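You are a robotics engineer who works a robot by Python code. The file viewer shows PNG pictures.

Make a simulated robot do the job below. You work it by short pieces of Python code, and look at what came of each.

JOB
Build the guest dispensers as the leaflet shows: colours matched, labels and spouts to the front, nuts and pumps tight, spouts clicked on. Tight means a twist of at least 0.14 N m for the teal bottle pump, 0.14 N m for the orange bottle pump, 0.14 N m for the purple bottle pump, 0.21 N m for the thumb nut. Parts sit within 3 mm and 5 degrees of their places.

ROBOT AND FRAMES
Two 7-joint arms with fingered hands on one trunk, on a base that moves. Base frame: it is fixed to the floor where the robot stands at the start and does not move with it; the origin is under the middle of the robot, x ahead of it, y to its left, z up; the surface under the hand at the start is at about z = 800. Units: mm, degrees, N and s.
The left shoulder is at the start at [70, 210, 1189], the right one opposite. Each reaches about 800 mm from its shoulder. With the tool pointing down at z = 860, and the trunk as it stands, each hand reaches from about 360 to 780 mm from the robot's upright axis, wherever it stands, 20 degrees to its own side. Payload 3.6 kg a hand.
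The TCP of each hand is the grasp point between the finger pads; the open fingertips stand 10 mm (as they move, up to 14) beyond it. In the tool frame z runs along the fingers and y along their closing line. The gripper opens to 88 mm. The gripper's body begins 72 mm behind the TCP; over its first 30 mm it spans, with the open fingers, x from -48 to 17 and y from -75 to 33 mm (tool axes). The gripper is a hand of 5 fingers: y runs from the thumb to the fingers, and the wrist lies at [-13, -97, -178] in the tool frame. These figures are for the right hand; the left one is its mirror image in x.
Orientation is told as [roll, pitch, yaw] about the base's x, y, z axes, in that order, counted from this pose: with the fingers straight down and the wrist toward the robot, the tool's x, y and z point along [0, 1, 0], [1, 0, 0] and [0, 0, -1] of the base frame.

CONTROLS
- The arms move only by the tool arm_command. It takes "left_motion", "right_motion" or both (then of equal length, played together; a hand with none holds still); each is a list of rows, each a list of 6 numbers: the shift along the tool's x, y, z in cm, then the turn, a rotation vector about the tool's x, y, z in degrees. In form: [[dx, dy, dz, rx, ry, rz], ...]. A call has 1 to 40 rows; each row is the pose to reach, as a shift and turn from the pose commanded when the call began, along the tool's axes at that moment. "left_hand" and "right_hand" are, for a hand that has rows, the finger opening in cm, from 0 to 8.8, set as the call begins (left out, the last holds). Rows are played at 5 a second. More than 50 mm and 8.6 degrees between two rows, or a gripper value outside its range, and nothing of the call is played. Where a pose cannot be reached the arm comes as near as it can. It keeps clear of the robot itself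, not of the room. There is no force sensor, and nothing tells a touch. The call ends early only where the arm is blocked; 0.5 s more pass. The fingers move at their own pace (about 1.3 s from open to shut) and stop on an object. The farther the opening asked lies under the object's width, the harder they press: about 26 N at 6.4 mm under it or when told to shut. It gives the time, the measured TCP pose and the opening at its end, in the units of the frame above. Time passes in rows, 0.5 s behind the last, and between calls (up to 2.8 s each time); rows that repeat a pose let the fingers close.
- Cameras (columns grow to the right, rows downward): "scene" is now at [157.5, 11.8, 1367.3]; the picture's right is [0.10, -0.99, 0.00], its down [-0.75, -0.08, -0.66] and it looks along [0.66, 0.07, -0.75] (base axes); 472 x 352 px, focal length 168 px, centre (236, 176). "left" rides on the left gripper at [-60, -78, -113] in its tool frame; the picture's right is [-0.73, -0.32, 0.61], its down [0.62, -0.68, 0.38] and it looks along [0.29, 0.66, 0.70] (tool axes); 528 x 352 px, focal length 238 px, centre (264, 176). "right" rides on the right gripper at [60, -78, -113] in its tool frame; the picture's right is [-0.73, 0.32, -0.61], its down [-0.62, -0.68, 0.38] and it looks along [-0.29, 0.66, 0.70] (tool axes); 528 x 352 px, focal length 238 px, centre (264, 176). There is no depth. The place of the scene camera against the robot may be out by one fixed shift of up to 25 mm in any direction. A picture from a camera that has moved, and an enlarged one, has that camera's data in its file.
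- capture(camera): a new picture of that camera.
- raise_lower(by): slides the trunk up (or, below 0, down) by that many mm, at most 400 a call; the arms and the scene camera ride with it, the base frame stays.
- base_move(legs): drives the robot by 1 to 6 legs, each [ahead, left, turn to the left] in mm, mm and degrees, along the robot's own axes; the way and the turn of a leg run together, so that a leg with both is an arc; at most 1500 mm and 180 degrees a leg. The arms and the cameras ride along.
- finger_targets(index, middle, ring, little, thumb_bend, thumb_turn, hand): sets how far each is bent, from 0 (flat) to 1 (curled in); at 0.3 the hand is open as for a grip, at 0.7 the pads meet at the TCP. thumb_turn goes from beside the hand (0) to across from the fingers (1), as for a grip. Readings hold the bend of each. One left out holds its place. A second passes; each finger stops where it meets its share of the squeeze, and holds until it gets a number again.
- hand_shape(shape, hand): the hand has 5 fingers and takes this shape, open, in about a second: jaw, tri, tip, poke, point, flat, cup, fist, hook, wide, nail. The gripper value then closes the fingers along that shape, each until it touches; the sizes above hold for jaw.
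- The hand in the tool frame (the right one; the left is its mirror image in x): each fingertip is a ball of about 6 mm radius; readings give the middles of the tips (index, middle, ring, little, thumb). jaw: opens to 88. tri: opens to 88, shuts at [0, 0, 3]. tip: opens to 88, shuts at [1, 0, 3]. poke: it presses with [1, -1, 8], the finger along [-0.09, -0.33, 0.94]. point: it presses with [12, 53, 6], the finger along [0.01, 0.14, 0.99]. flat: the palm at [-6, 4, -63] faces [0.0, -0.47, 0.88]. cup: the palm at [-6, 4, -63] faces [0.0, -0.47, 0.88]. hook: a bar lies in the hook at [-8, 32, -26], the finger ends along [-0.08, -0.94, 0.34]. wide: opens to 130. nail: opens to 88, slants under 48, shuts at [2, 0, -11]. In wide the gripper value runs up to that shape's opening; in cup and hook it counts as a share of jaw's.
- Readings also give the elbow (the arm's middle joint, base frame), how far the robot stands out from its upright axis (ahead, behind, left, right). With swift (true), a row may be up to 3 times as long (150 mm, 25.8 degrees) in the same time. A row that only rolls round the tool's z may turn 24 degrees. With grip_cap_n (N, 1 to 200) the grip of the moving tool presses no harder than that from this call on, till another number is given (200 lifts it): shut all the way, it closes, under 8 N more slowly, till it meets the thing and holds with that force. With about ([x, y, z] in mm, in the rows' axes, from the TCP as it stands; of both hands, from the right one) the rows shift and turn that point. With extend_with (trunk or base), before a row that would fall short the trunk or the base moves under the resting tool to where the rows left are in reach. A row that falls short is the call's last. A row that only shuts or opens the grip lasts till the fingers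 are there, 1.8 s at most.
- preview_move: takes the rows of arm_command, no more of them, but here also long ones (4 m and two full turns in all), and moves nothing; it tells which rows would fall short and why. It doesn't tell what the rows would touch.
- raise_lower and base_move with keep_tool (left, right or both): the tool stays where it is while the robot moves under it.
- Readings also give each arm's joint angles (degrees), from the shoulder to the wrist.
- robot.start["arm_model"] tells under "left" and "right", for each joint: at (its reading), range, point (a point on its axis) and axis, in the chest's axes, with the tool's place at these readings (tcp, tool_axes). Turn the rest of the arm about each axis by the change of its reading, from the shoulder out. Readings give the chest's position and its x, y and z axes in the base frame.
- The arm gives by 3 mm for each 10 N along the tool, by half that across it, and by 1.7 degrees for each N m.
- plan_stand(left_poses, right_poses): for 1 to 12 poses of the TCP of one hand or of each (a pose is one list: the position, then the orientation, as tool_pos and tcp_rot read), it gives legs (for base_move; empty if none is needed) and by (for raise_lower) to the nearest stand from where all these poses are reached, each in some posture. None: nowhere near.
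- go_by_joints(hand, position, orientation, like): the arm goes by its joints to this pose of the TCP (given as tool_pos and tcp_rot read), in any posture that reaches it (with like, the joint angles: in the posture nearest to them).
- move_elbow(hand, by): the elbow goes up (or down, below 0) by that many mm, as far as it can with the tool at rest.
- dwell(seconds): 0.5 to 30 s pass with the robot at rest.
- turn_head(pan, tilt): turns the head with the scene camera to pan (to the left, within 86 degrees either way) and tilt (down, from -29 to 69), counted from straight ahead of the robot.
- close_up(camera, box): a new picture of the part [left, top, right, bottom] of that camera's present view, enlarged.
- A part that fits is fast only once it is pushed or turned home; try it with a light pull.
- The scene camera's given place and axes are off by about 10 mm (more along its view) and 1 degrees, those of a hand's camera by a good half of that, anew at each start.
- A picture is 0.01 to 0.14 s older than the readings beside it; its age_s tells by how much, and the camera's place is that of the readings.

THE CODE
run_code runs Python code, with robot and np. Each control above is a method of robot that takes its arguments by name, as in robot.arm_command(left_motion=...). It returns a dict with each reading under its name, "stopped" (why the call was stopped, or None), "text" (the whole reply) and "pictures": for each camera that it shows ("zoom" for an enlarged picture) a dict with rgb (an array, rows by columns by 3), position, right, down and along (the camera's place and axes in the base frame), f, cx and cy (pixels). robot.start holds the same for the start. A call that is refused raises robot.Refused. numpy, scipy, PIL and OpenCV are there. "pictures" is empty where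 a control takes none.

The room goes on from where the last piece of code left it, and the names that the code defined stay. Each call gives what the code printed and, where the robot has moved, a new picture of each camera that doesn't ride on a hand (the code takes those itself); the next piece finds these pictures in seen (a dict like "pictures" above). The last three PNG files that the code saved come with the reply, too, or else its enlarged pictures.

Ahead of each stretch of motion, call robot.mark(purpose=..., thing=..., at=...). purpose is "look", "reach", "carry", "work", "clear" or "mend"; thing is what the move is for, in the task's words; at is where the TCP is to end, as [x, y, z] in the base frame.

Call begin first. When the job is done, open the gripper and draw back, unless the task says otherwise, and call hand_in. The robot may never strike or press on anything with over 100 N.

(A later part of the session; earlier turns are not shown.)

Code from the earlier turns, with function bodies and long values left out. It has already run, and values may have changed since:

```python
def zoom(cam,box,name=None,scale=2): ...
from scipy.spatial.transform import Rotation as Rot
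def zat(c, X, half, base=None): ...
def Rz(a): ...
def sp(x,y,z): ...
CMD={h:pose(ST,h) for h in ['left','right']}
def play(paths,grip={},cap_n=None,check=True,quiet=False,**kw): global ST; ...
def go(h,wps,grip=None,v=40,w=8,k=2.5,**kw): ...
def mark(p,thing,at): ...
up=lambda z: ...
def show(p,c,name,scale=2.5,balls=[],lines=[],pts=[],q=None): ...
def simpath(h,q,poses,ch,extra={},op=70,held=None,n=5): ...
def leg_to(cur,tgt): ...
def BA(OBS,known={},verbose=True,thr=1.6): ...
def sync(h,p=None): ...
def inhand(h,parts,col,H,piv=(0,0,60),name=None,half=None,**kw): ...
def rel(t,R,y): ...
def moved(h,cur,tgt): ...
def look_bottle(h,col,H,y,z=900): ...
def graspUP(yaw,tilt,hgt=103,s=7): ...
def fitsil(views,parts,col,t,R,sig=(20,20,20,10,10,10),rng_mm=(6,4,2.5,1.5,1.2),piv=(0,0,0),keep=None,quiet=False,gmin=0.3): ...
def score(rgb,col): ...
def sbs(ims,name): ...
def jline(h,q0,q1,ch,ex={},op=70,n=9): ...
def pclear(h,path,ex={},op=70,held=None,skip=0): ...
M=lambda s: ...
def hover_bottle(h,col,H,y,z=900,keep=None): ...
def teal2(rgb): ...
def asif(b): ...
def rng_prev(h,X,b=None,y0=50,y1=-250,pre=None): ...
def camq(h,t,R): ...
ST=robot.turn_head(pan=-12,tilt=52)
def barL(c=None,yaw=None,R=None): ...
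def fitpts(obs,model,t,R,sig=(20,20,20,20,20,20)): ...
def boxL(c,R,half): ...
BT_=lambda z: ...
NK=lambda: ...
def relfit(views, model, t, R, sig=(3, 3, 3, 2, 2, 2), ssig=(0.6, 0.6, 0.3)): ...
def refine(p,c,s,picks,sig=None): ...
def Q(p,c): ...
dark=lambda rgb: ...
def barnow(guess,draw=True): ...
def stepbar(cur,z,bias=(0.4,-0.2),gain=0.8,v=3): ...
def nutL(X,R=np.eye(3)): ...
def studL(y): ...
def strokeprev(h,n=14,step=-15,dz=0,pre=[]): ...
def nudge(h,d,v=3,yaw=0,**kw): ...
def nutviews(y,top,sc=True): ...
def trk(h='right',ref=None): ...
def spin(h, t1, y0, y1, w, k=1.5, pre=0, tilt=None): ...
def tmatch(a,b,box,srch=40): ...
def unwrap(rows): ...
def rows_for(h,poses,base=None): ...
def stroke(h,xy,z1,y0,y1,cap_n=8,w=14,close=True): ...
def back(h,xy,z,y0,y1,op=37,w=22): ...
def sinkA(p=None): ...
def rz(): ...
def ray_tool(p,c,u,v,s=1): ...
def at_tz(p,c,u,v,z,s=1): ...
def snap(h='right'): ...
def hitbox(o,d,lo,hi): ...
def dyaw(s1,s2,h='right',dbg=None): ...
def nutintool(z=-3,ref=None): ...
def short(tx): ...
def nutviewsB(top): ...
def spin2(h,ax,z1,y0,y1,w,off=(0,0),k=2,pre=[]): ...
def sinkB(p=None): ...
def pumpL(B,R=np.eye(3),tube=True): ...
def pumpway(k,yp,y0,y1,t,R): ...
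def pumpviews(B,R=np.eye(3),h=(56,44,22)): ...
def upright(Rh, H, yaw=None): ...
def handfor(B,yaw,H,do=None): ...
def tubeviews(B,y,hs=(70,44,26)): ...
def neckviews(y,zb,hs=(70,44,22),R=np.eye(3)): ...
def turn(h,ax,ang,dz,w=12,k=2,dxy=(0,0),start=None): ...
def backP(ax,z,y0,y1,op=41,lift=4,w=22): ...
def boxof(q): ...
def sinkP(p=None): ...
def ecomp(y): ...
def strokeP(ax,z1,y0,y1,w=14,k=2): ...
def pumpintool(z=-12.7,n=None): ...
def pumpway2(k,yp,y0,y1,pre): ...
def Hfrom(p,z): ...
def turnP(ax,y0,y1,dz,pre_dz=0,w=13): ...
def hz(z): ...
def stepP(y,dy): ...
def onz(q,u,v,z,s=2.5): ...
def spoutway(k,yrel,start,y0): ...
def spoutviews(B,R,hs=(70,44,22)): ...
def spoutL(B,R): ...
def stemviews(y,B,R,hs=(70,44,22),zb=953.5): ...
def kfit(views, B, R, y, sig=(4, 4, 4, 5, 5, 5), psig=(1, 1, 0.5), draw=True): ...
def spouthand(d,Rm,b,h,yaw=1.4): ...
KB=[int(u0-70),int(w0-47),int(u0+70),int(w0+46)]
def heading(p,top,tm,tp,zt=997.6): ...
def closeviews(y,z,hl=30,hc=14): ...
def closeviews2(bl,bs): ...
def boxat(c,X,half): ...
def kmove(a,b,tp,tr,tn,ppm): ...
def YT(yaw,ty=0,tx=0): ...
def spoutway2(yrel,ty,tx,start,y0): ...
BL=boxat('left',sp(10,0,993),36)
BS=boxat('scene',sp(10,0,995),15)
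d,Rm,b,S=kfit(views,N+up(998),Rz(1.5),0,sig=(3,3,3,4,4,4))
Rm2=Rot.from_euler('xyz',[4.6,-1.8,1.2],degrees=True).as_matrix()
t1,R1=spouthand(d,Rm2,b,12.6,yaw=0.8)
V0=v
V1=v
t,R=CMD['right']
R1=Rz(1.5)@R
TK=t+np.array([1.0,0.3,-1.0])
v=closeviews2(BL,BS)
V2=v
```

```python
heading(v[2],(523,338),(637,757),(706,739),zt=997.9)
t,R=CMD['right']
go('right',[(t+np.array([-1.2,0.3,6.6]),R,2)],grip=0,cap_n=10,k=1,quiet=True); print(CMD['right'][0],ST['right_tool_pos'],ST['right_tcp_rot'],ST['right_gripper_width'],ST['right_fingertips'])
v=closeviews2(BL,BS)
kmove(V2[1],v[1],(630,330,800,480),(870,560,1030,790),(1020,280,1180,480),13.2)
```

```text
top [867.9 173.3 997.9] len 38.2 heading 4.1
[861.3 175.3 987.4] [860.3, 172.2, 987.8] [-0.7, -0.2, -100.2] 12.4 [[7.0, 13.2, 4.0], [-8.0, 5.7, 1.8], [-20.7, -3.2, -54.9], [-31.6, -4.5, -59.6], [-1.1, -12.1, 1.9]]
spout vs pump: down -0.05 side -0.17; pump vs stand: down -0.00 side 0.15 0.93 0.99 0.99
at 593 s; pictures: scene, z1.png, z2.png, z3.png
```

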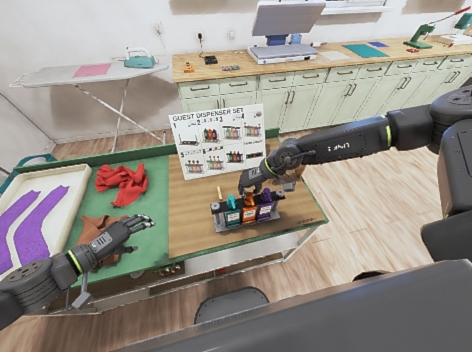

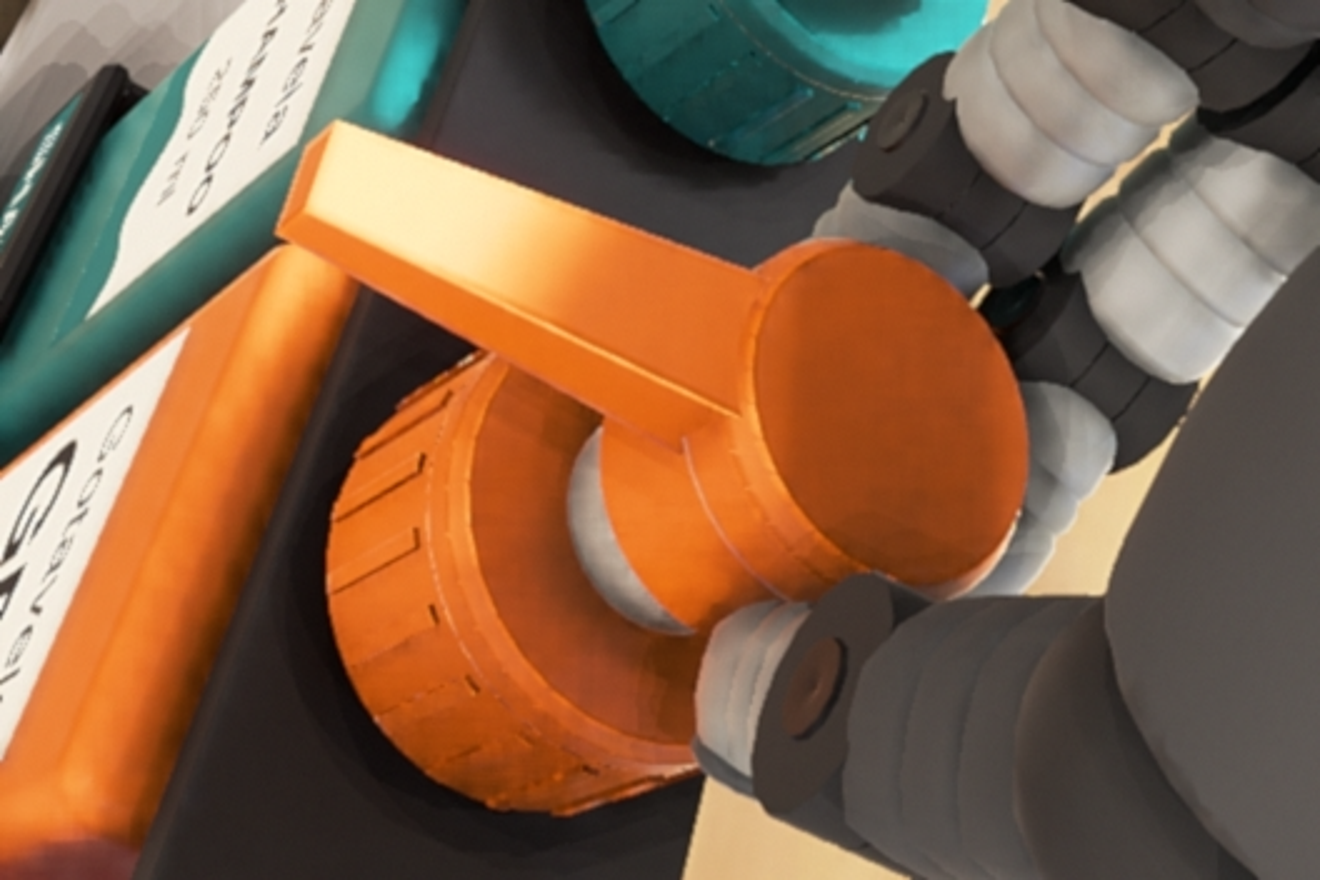

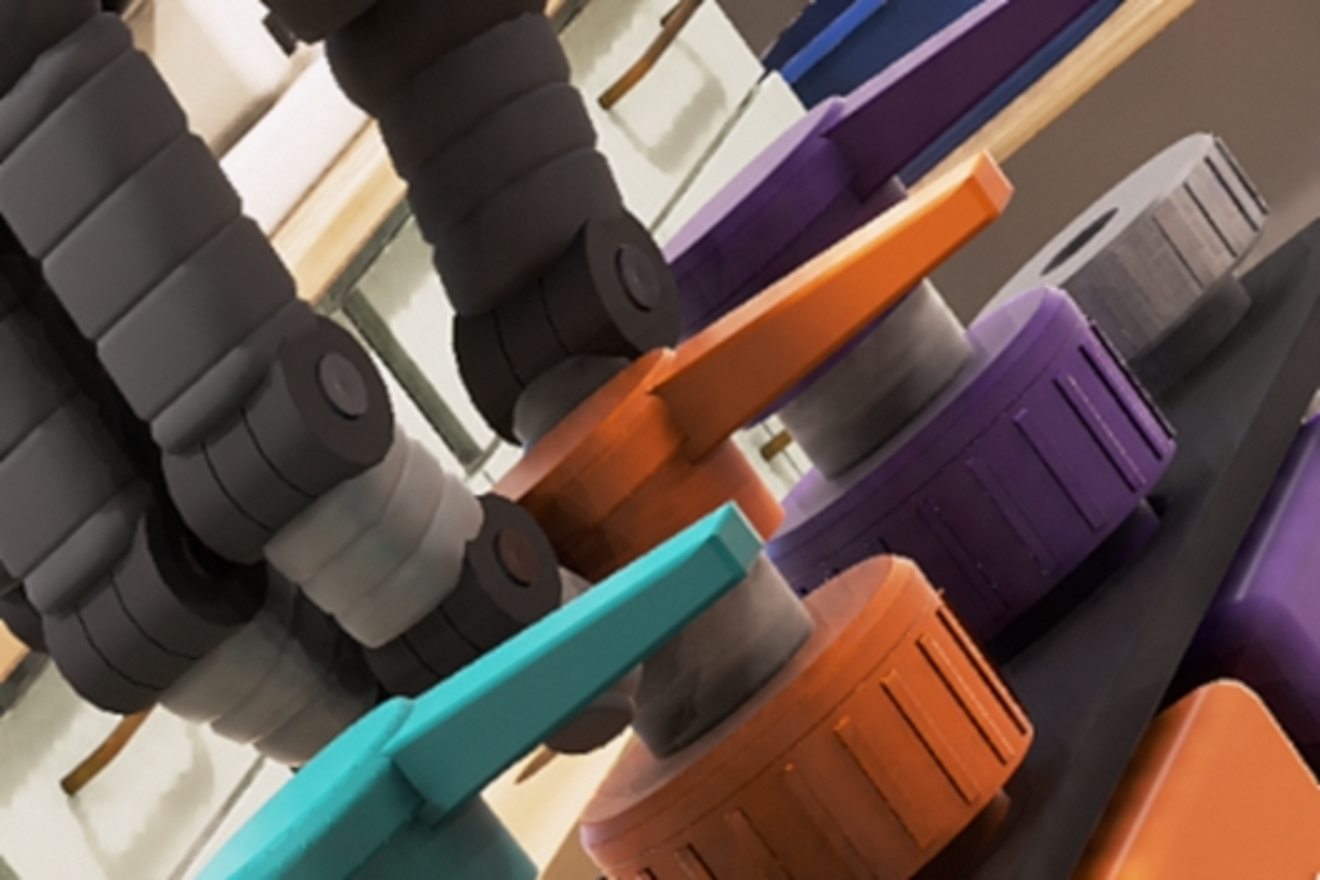

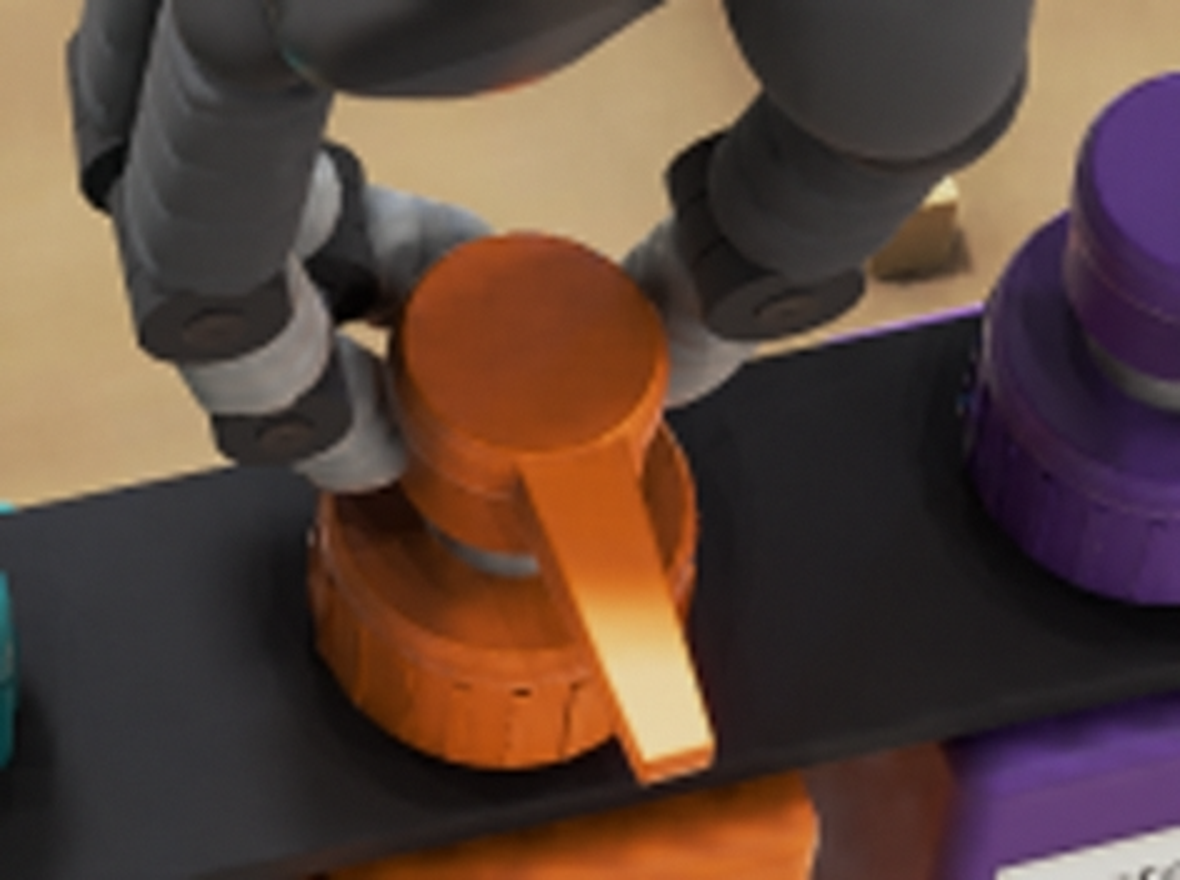

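```python
t,R=CMD['right']
go('right',[(t+np.array([-2.5,0,1.0]),R,1.5)],k=1,quiet=True); print(CMD['right'][0],ST['right_tool_pos'],ST['right_tcp_rot'],ST['right_gripper_width'],ST['right_fingertips'])
v=closeviews2(BL,BS)
kmove(V2[1],v[1],(630,330,800,480),(870,560,1030,790),(1020,280,1180,480),13.2)
kmove(V0[1],v[1],(630,330,800,480),(850,570,1020,800),(1020,280,1180,480),13.2)
```

```text
[858.8 175.3 988.4] [860.5, 172.4, 988.7] [-0.7, -0.2, -100.2] 11.6 [[7.7, 12.8, 3.1], [-8.2, 2.0, 0.4], [-20.7, -3.2, -54.9], [-31.6, -4.5, -59.6], [0.4, -13.7, 2.5]]
spout vs pump: down -0.16 side -0.23; pump vs stand: down -0.13 side 0.10 0.96 0.99 0.97
spout vs pump: down 3.66 side -0.50; pump vs stand: down 0.26 side 2.00 0.65 0.97 0.99
at 594 s; pictures: scene, z1.png, z2.png, z3.png
```

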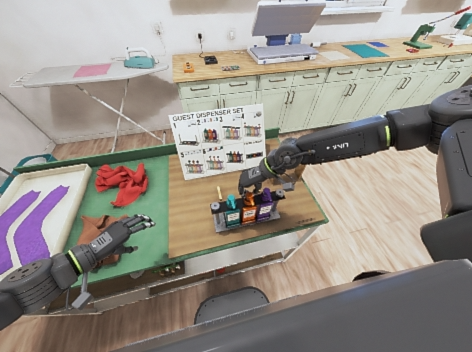

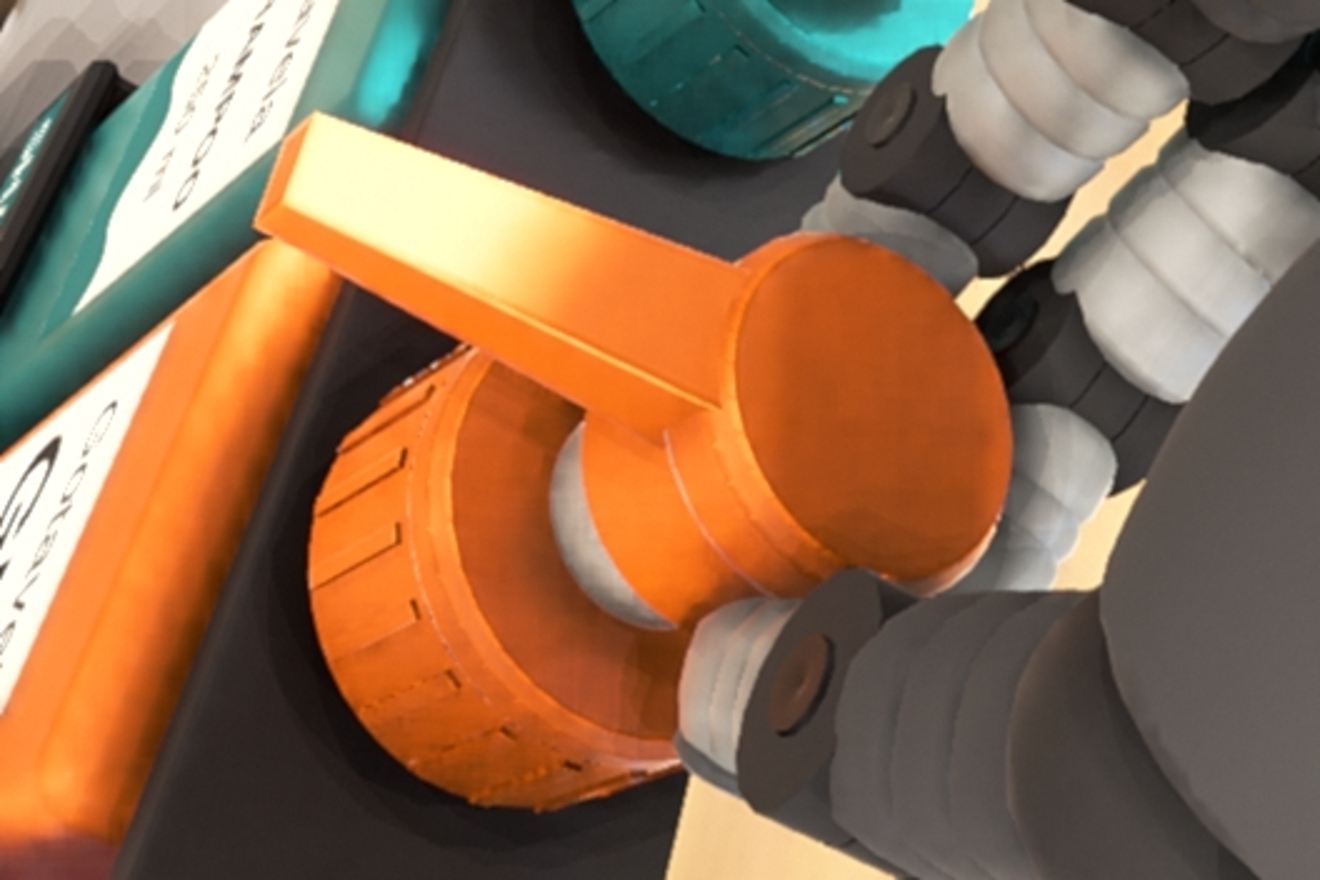

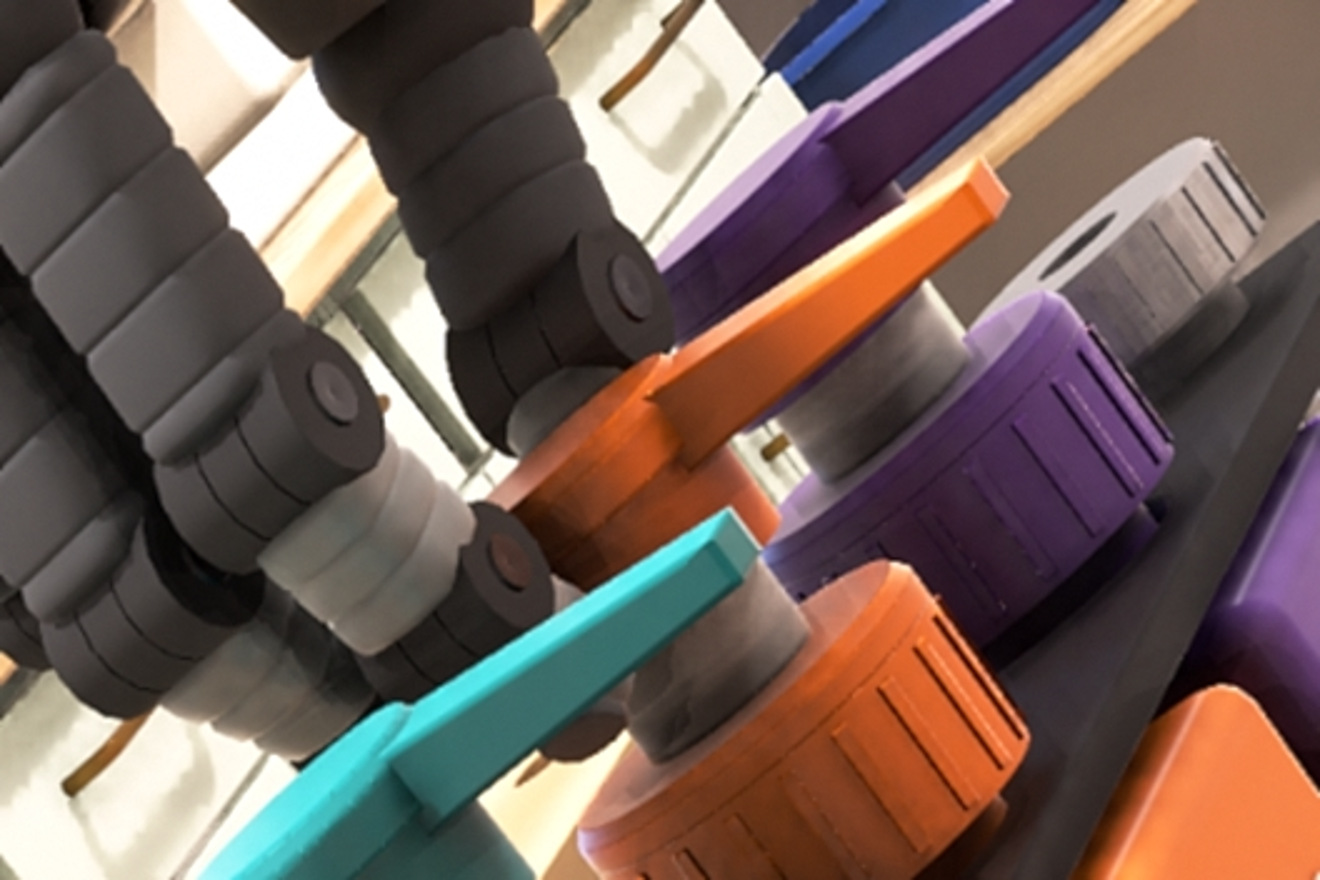

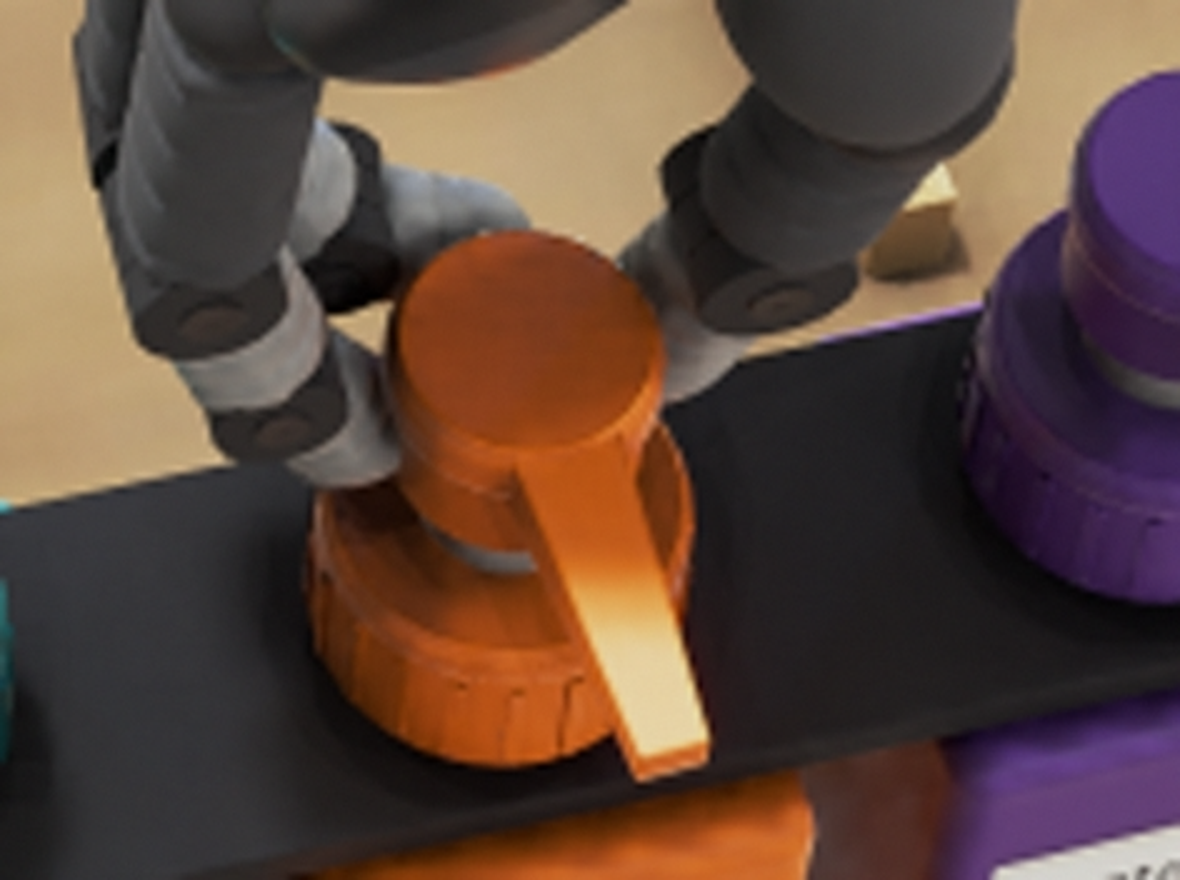

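```python
t,R=CMD['right']; t0=np.array([861.8,175.0,988.6])
play({'right':[(t-up(1.5),R),(t-up(1.5)+[1,0,0],R),(t0-up(0.5),R),(t0,R)]},{'right':32},quiet=True)
v0=closeviews2(BL,BS); print(ST['right_tool_pos'])
```

```text
[863.2, 173.7, 990.2]
at 596 s; pictures: scene, z1.png, z2.png, z3.png
```

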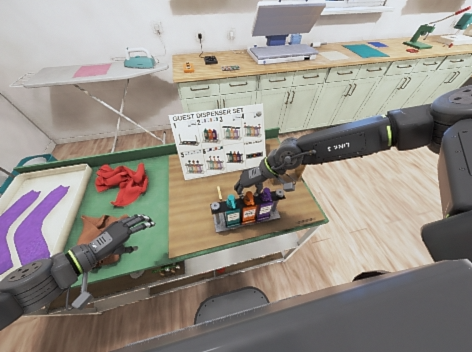

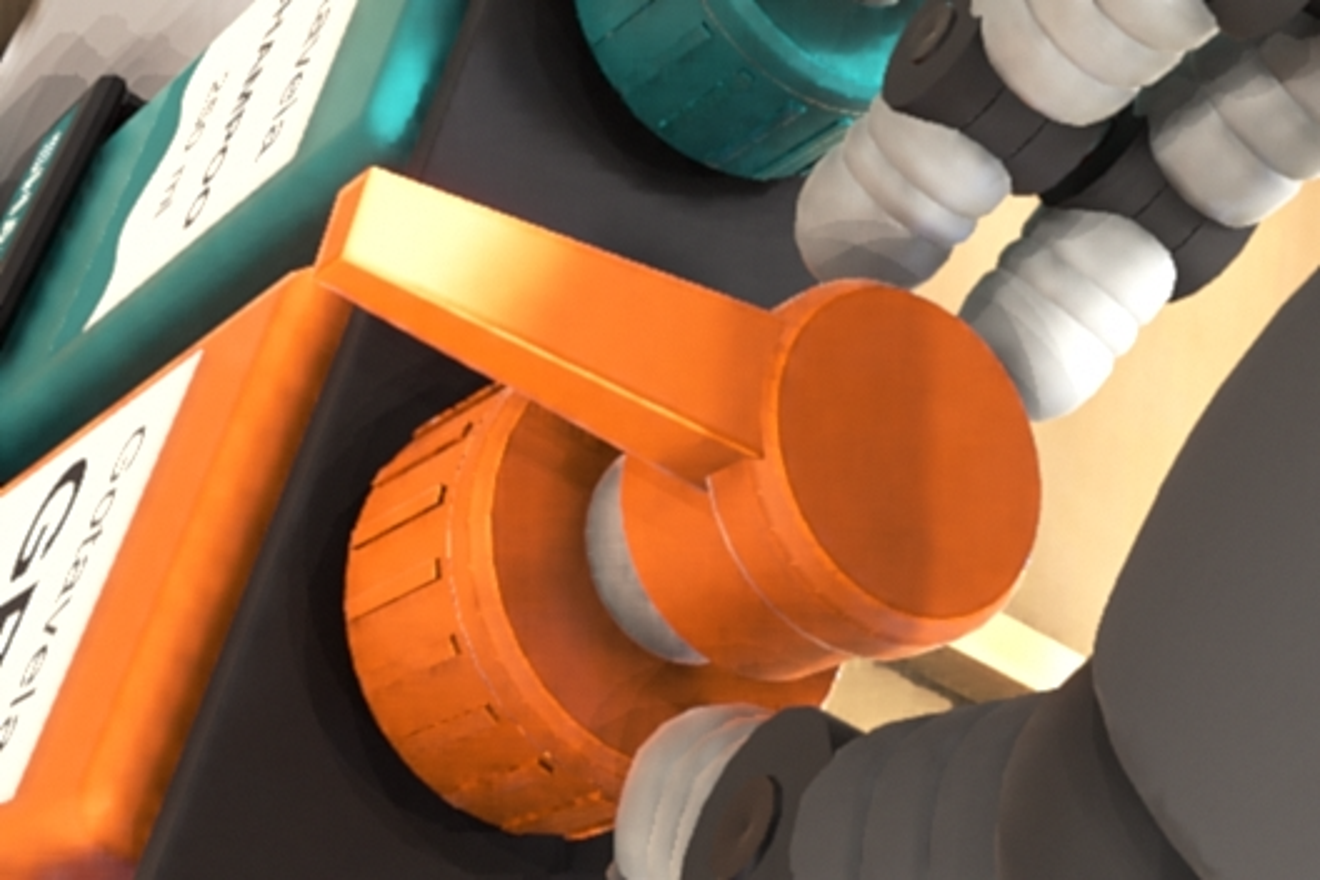

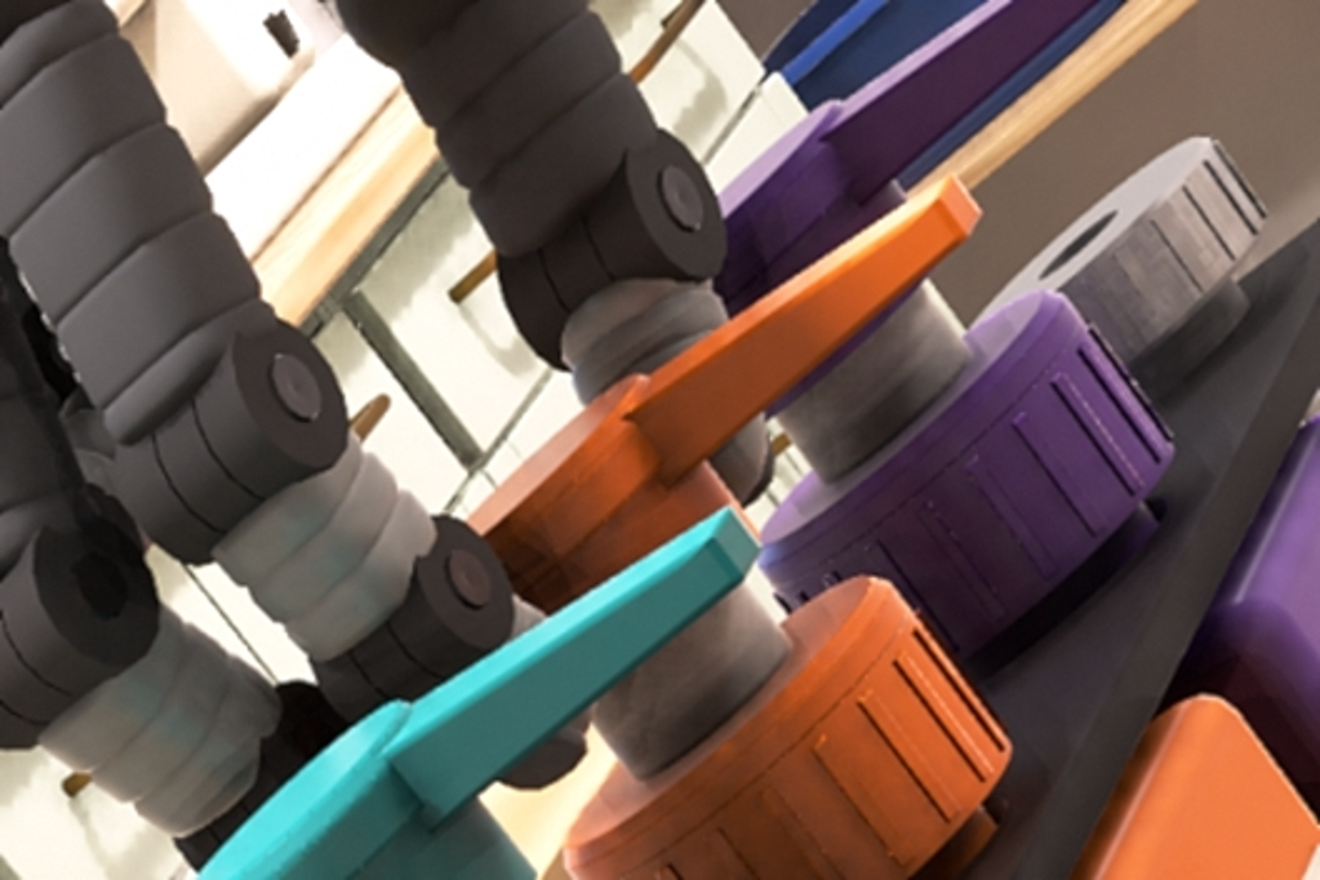

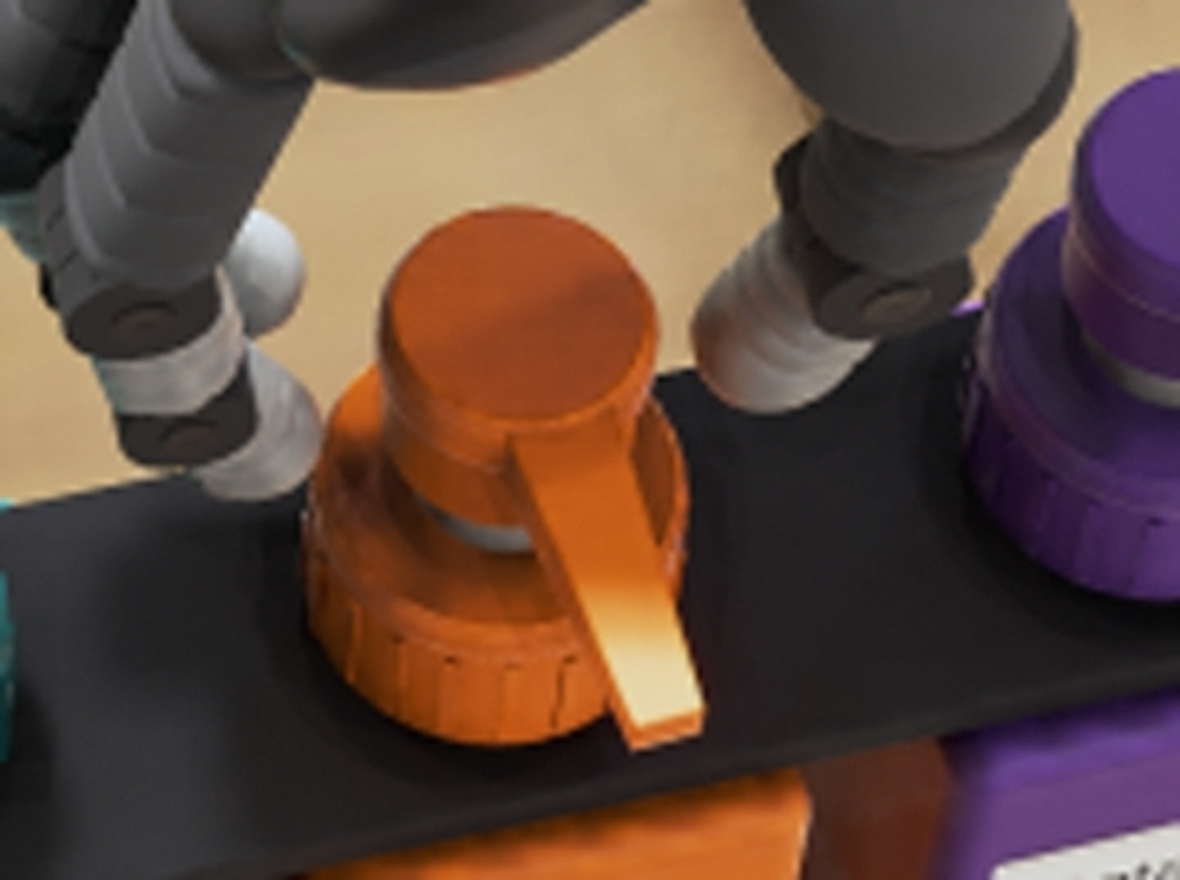

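```python
heading(v0[2],(518,313),(633,730),(703,711),zt=997.9)
t,R=CMD['right']; t=t+np.array([-0.3,0,0])
play({'right':[(t,R)]*2},{'right':0},cap_n=8,quiet=True); print(ST['right_gripper_width'],ST['right_fingertips'],ST['right_tool_pos'])
v1=(zoom('right',KB),zoom('left',BL))
go('right',[(t+up(2.5),R,1.5)],k=1,quiet=True); print(CMD['right'][0],ST['right_tool_pos'],ST['right_gripper_width'],ST['right_fingertips'])
v=closeviews2(BL,BS)
kmove(v0[1],v1[1],(640,300,800,470),(850,570,1020,800),(1020,280,1180,480),13.2)
kmove(v0[1],v[1],(640,300,800,470),(850,570,1020,800),(1020,280,1180,480),13.2)
```

```text
top [865.  173.2 997.9] len 38.2 heading 4.3
13.2 [[7.8, 13.0, 3.8], [-6.7, 8.0, 2.7], [-21.2, -6.0, -51.8], [-31.1, -6.3, -57.0], [0.2, -16.0, 2.6]] [863.2, 173.8, 990.2]
[861.5 175.  991.1] [862.8, 173.1, 991.9] 12.3 [[7.8, 13.0, 3.8], [-6.7, 8.0, 2.7], [-21.6, -3.5, -54.8], [-31.3, -5.1, -58.3], [1.3, -16.7, 3.9]]
spout vs pump: down -0.31 side -3.74; pump vs stand: down -0.14 side 1.03 0.72 0.99 0.98
spout vs pump: down -0.42 side -3.97; pump vs stand: down -0.43 side 1.11 0.74 0.99 0.98
at 599 s; pictures: scene, z1.png, z2.png, z3.png
```

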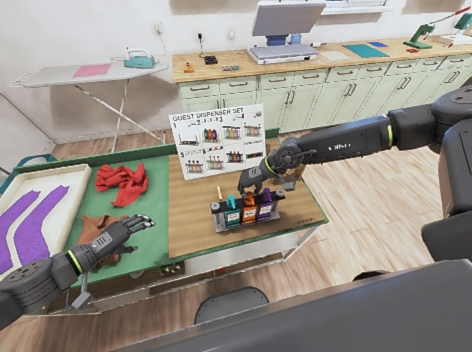

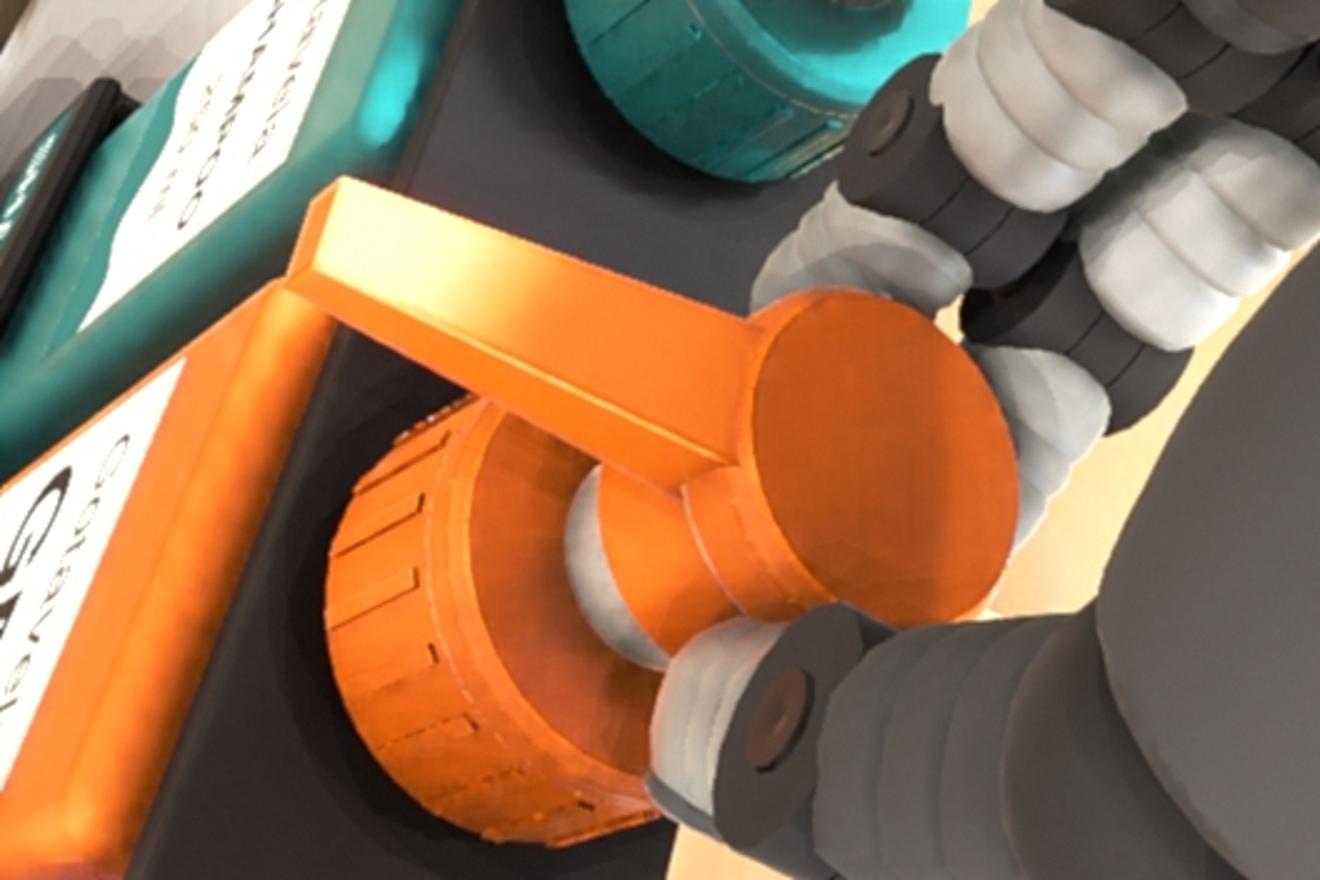

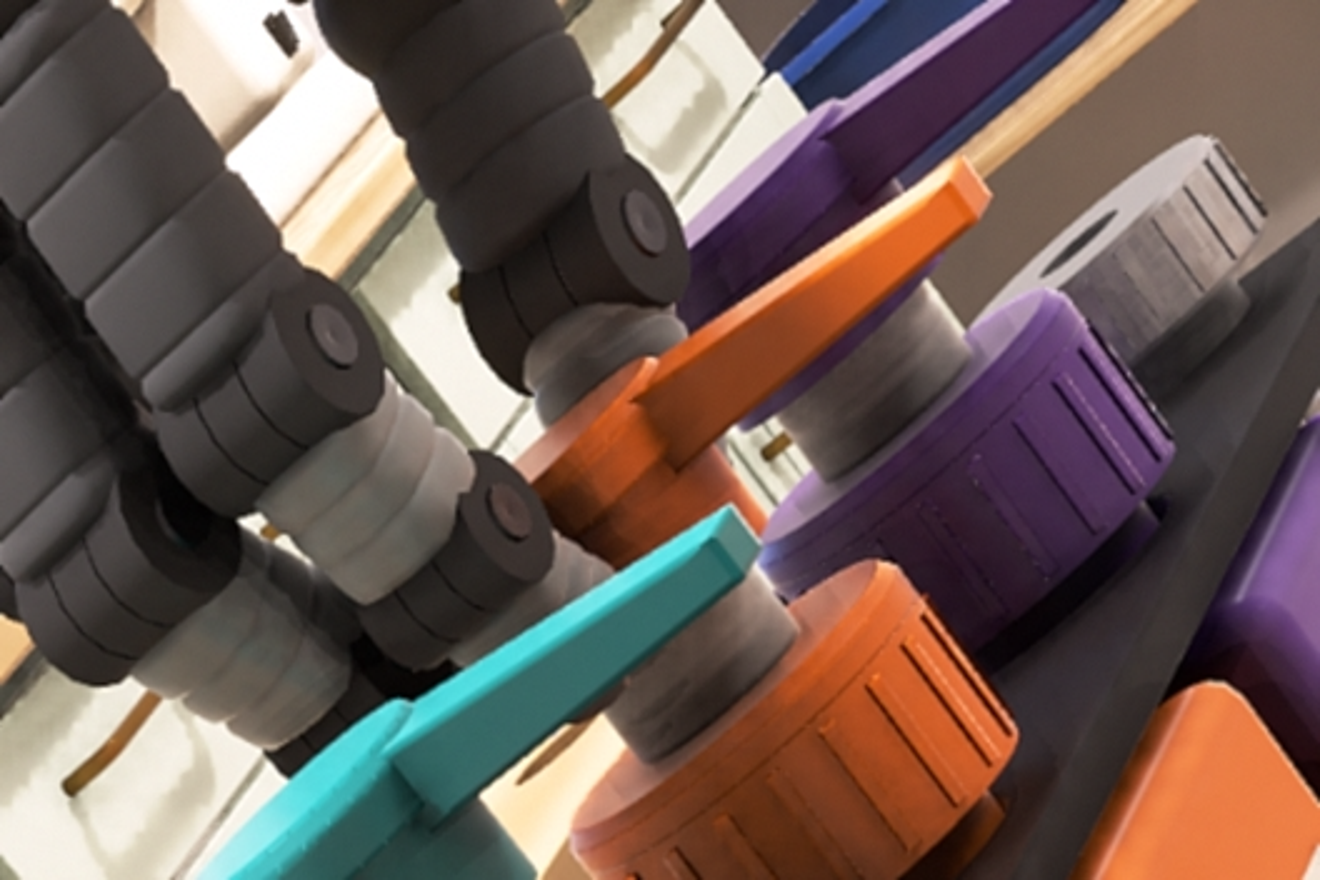

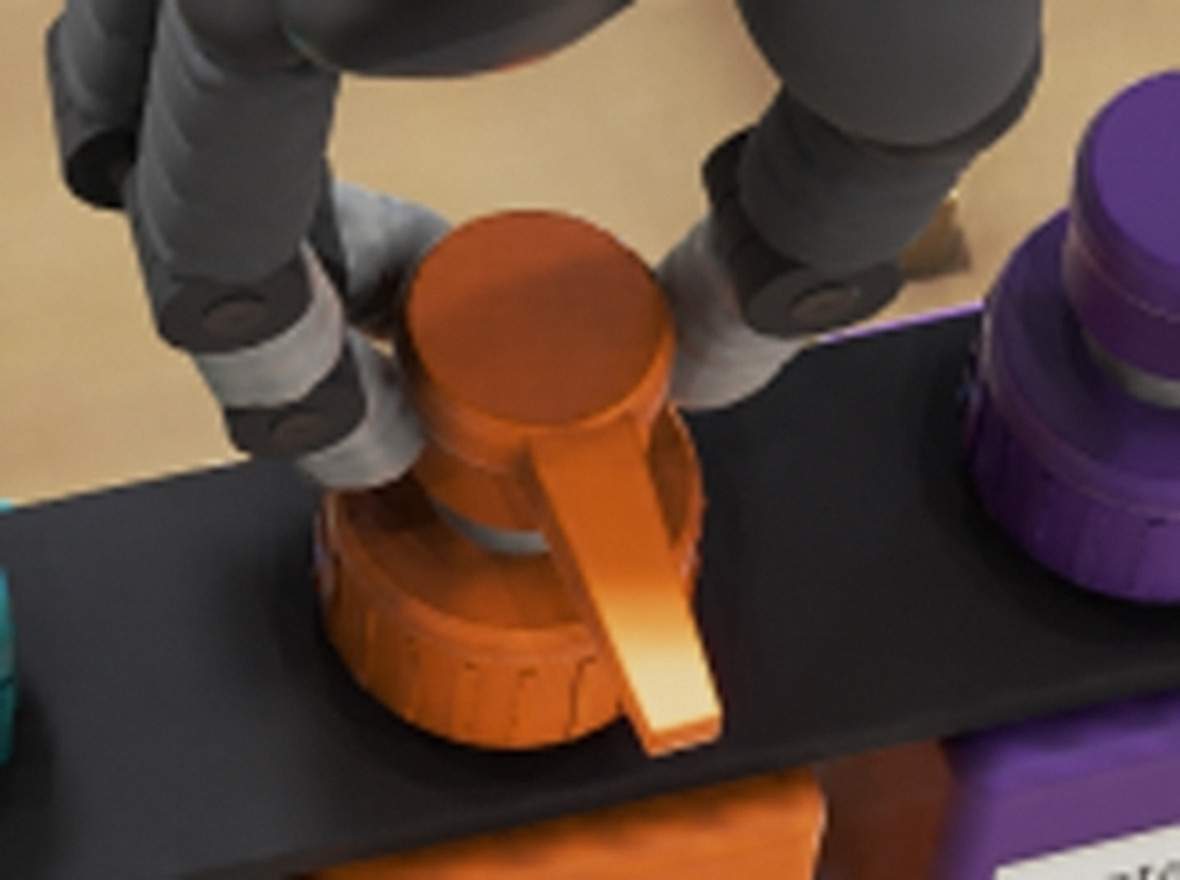

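```python
a=zat('right',sp(20,0,905),70); show(a,'right','z1.png')
c3=zat('scene',sp(20,0,890),40); show(c3,'scene','z2.png')
b=zat('left',sp(20,0,900),75); show(b,'left','z3.png')
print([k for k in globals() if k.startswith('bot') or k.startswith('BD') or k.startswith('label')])
```

```text
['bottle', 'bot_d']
at 599 s; pictures: z1.png, z2.png, z3.png
```

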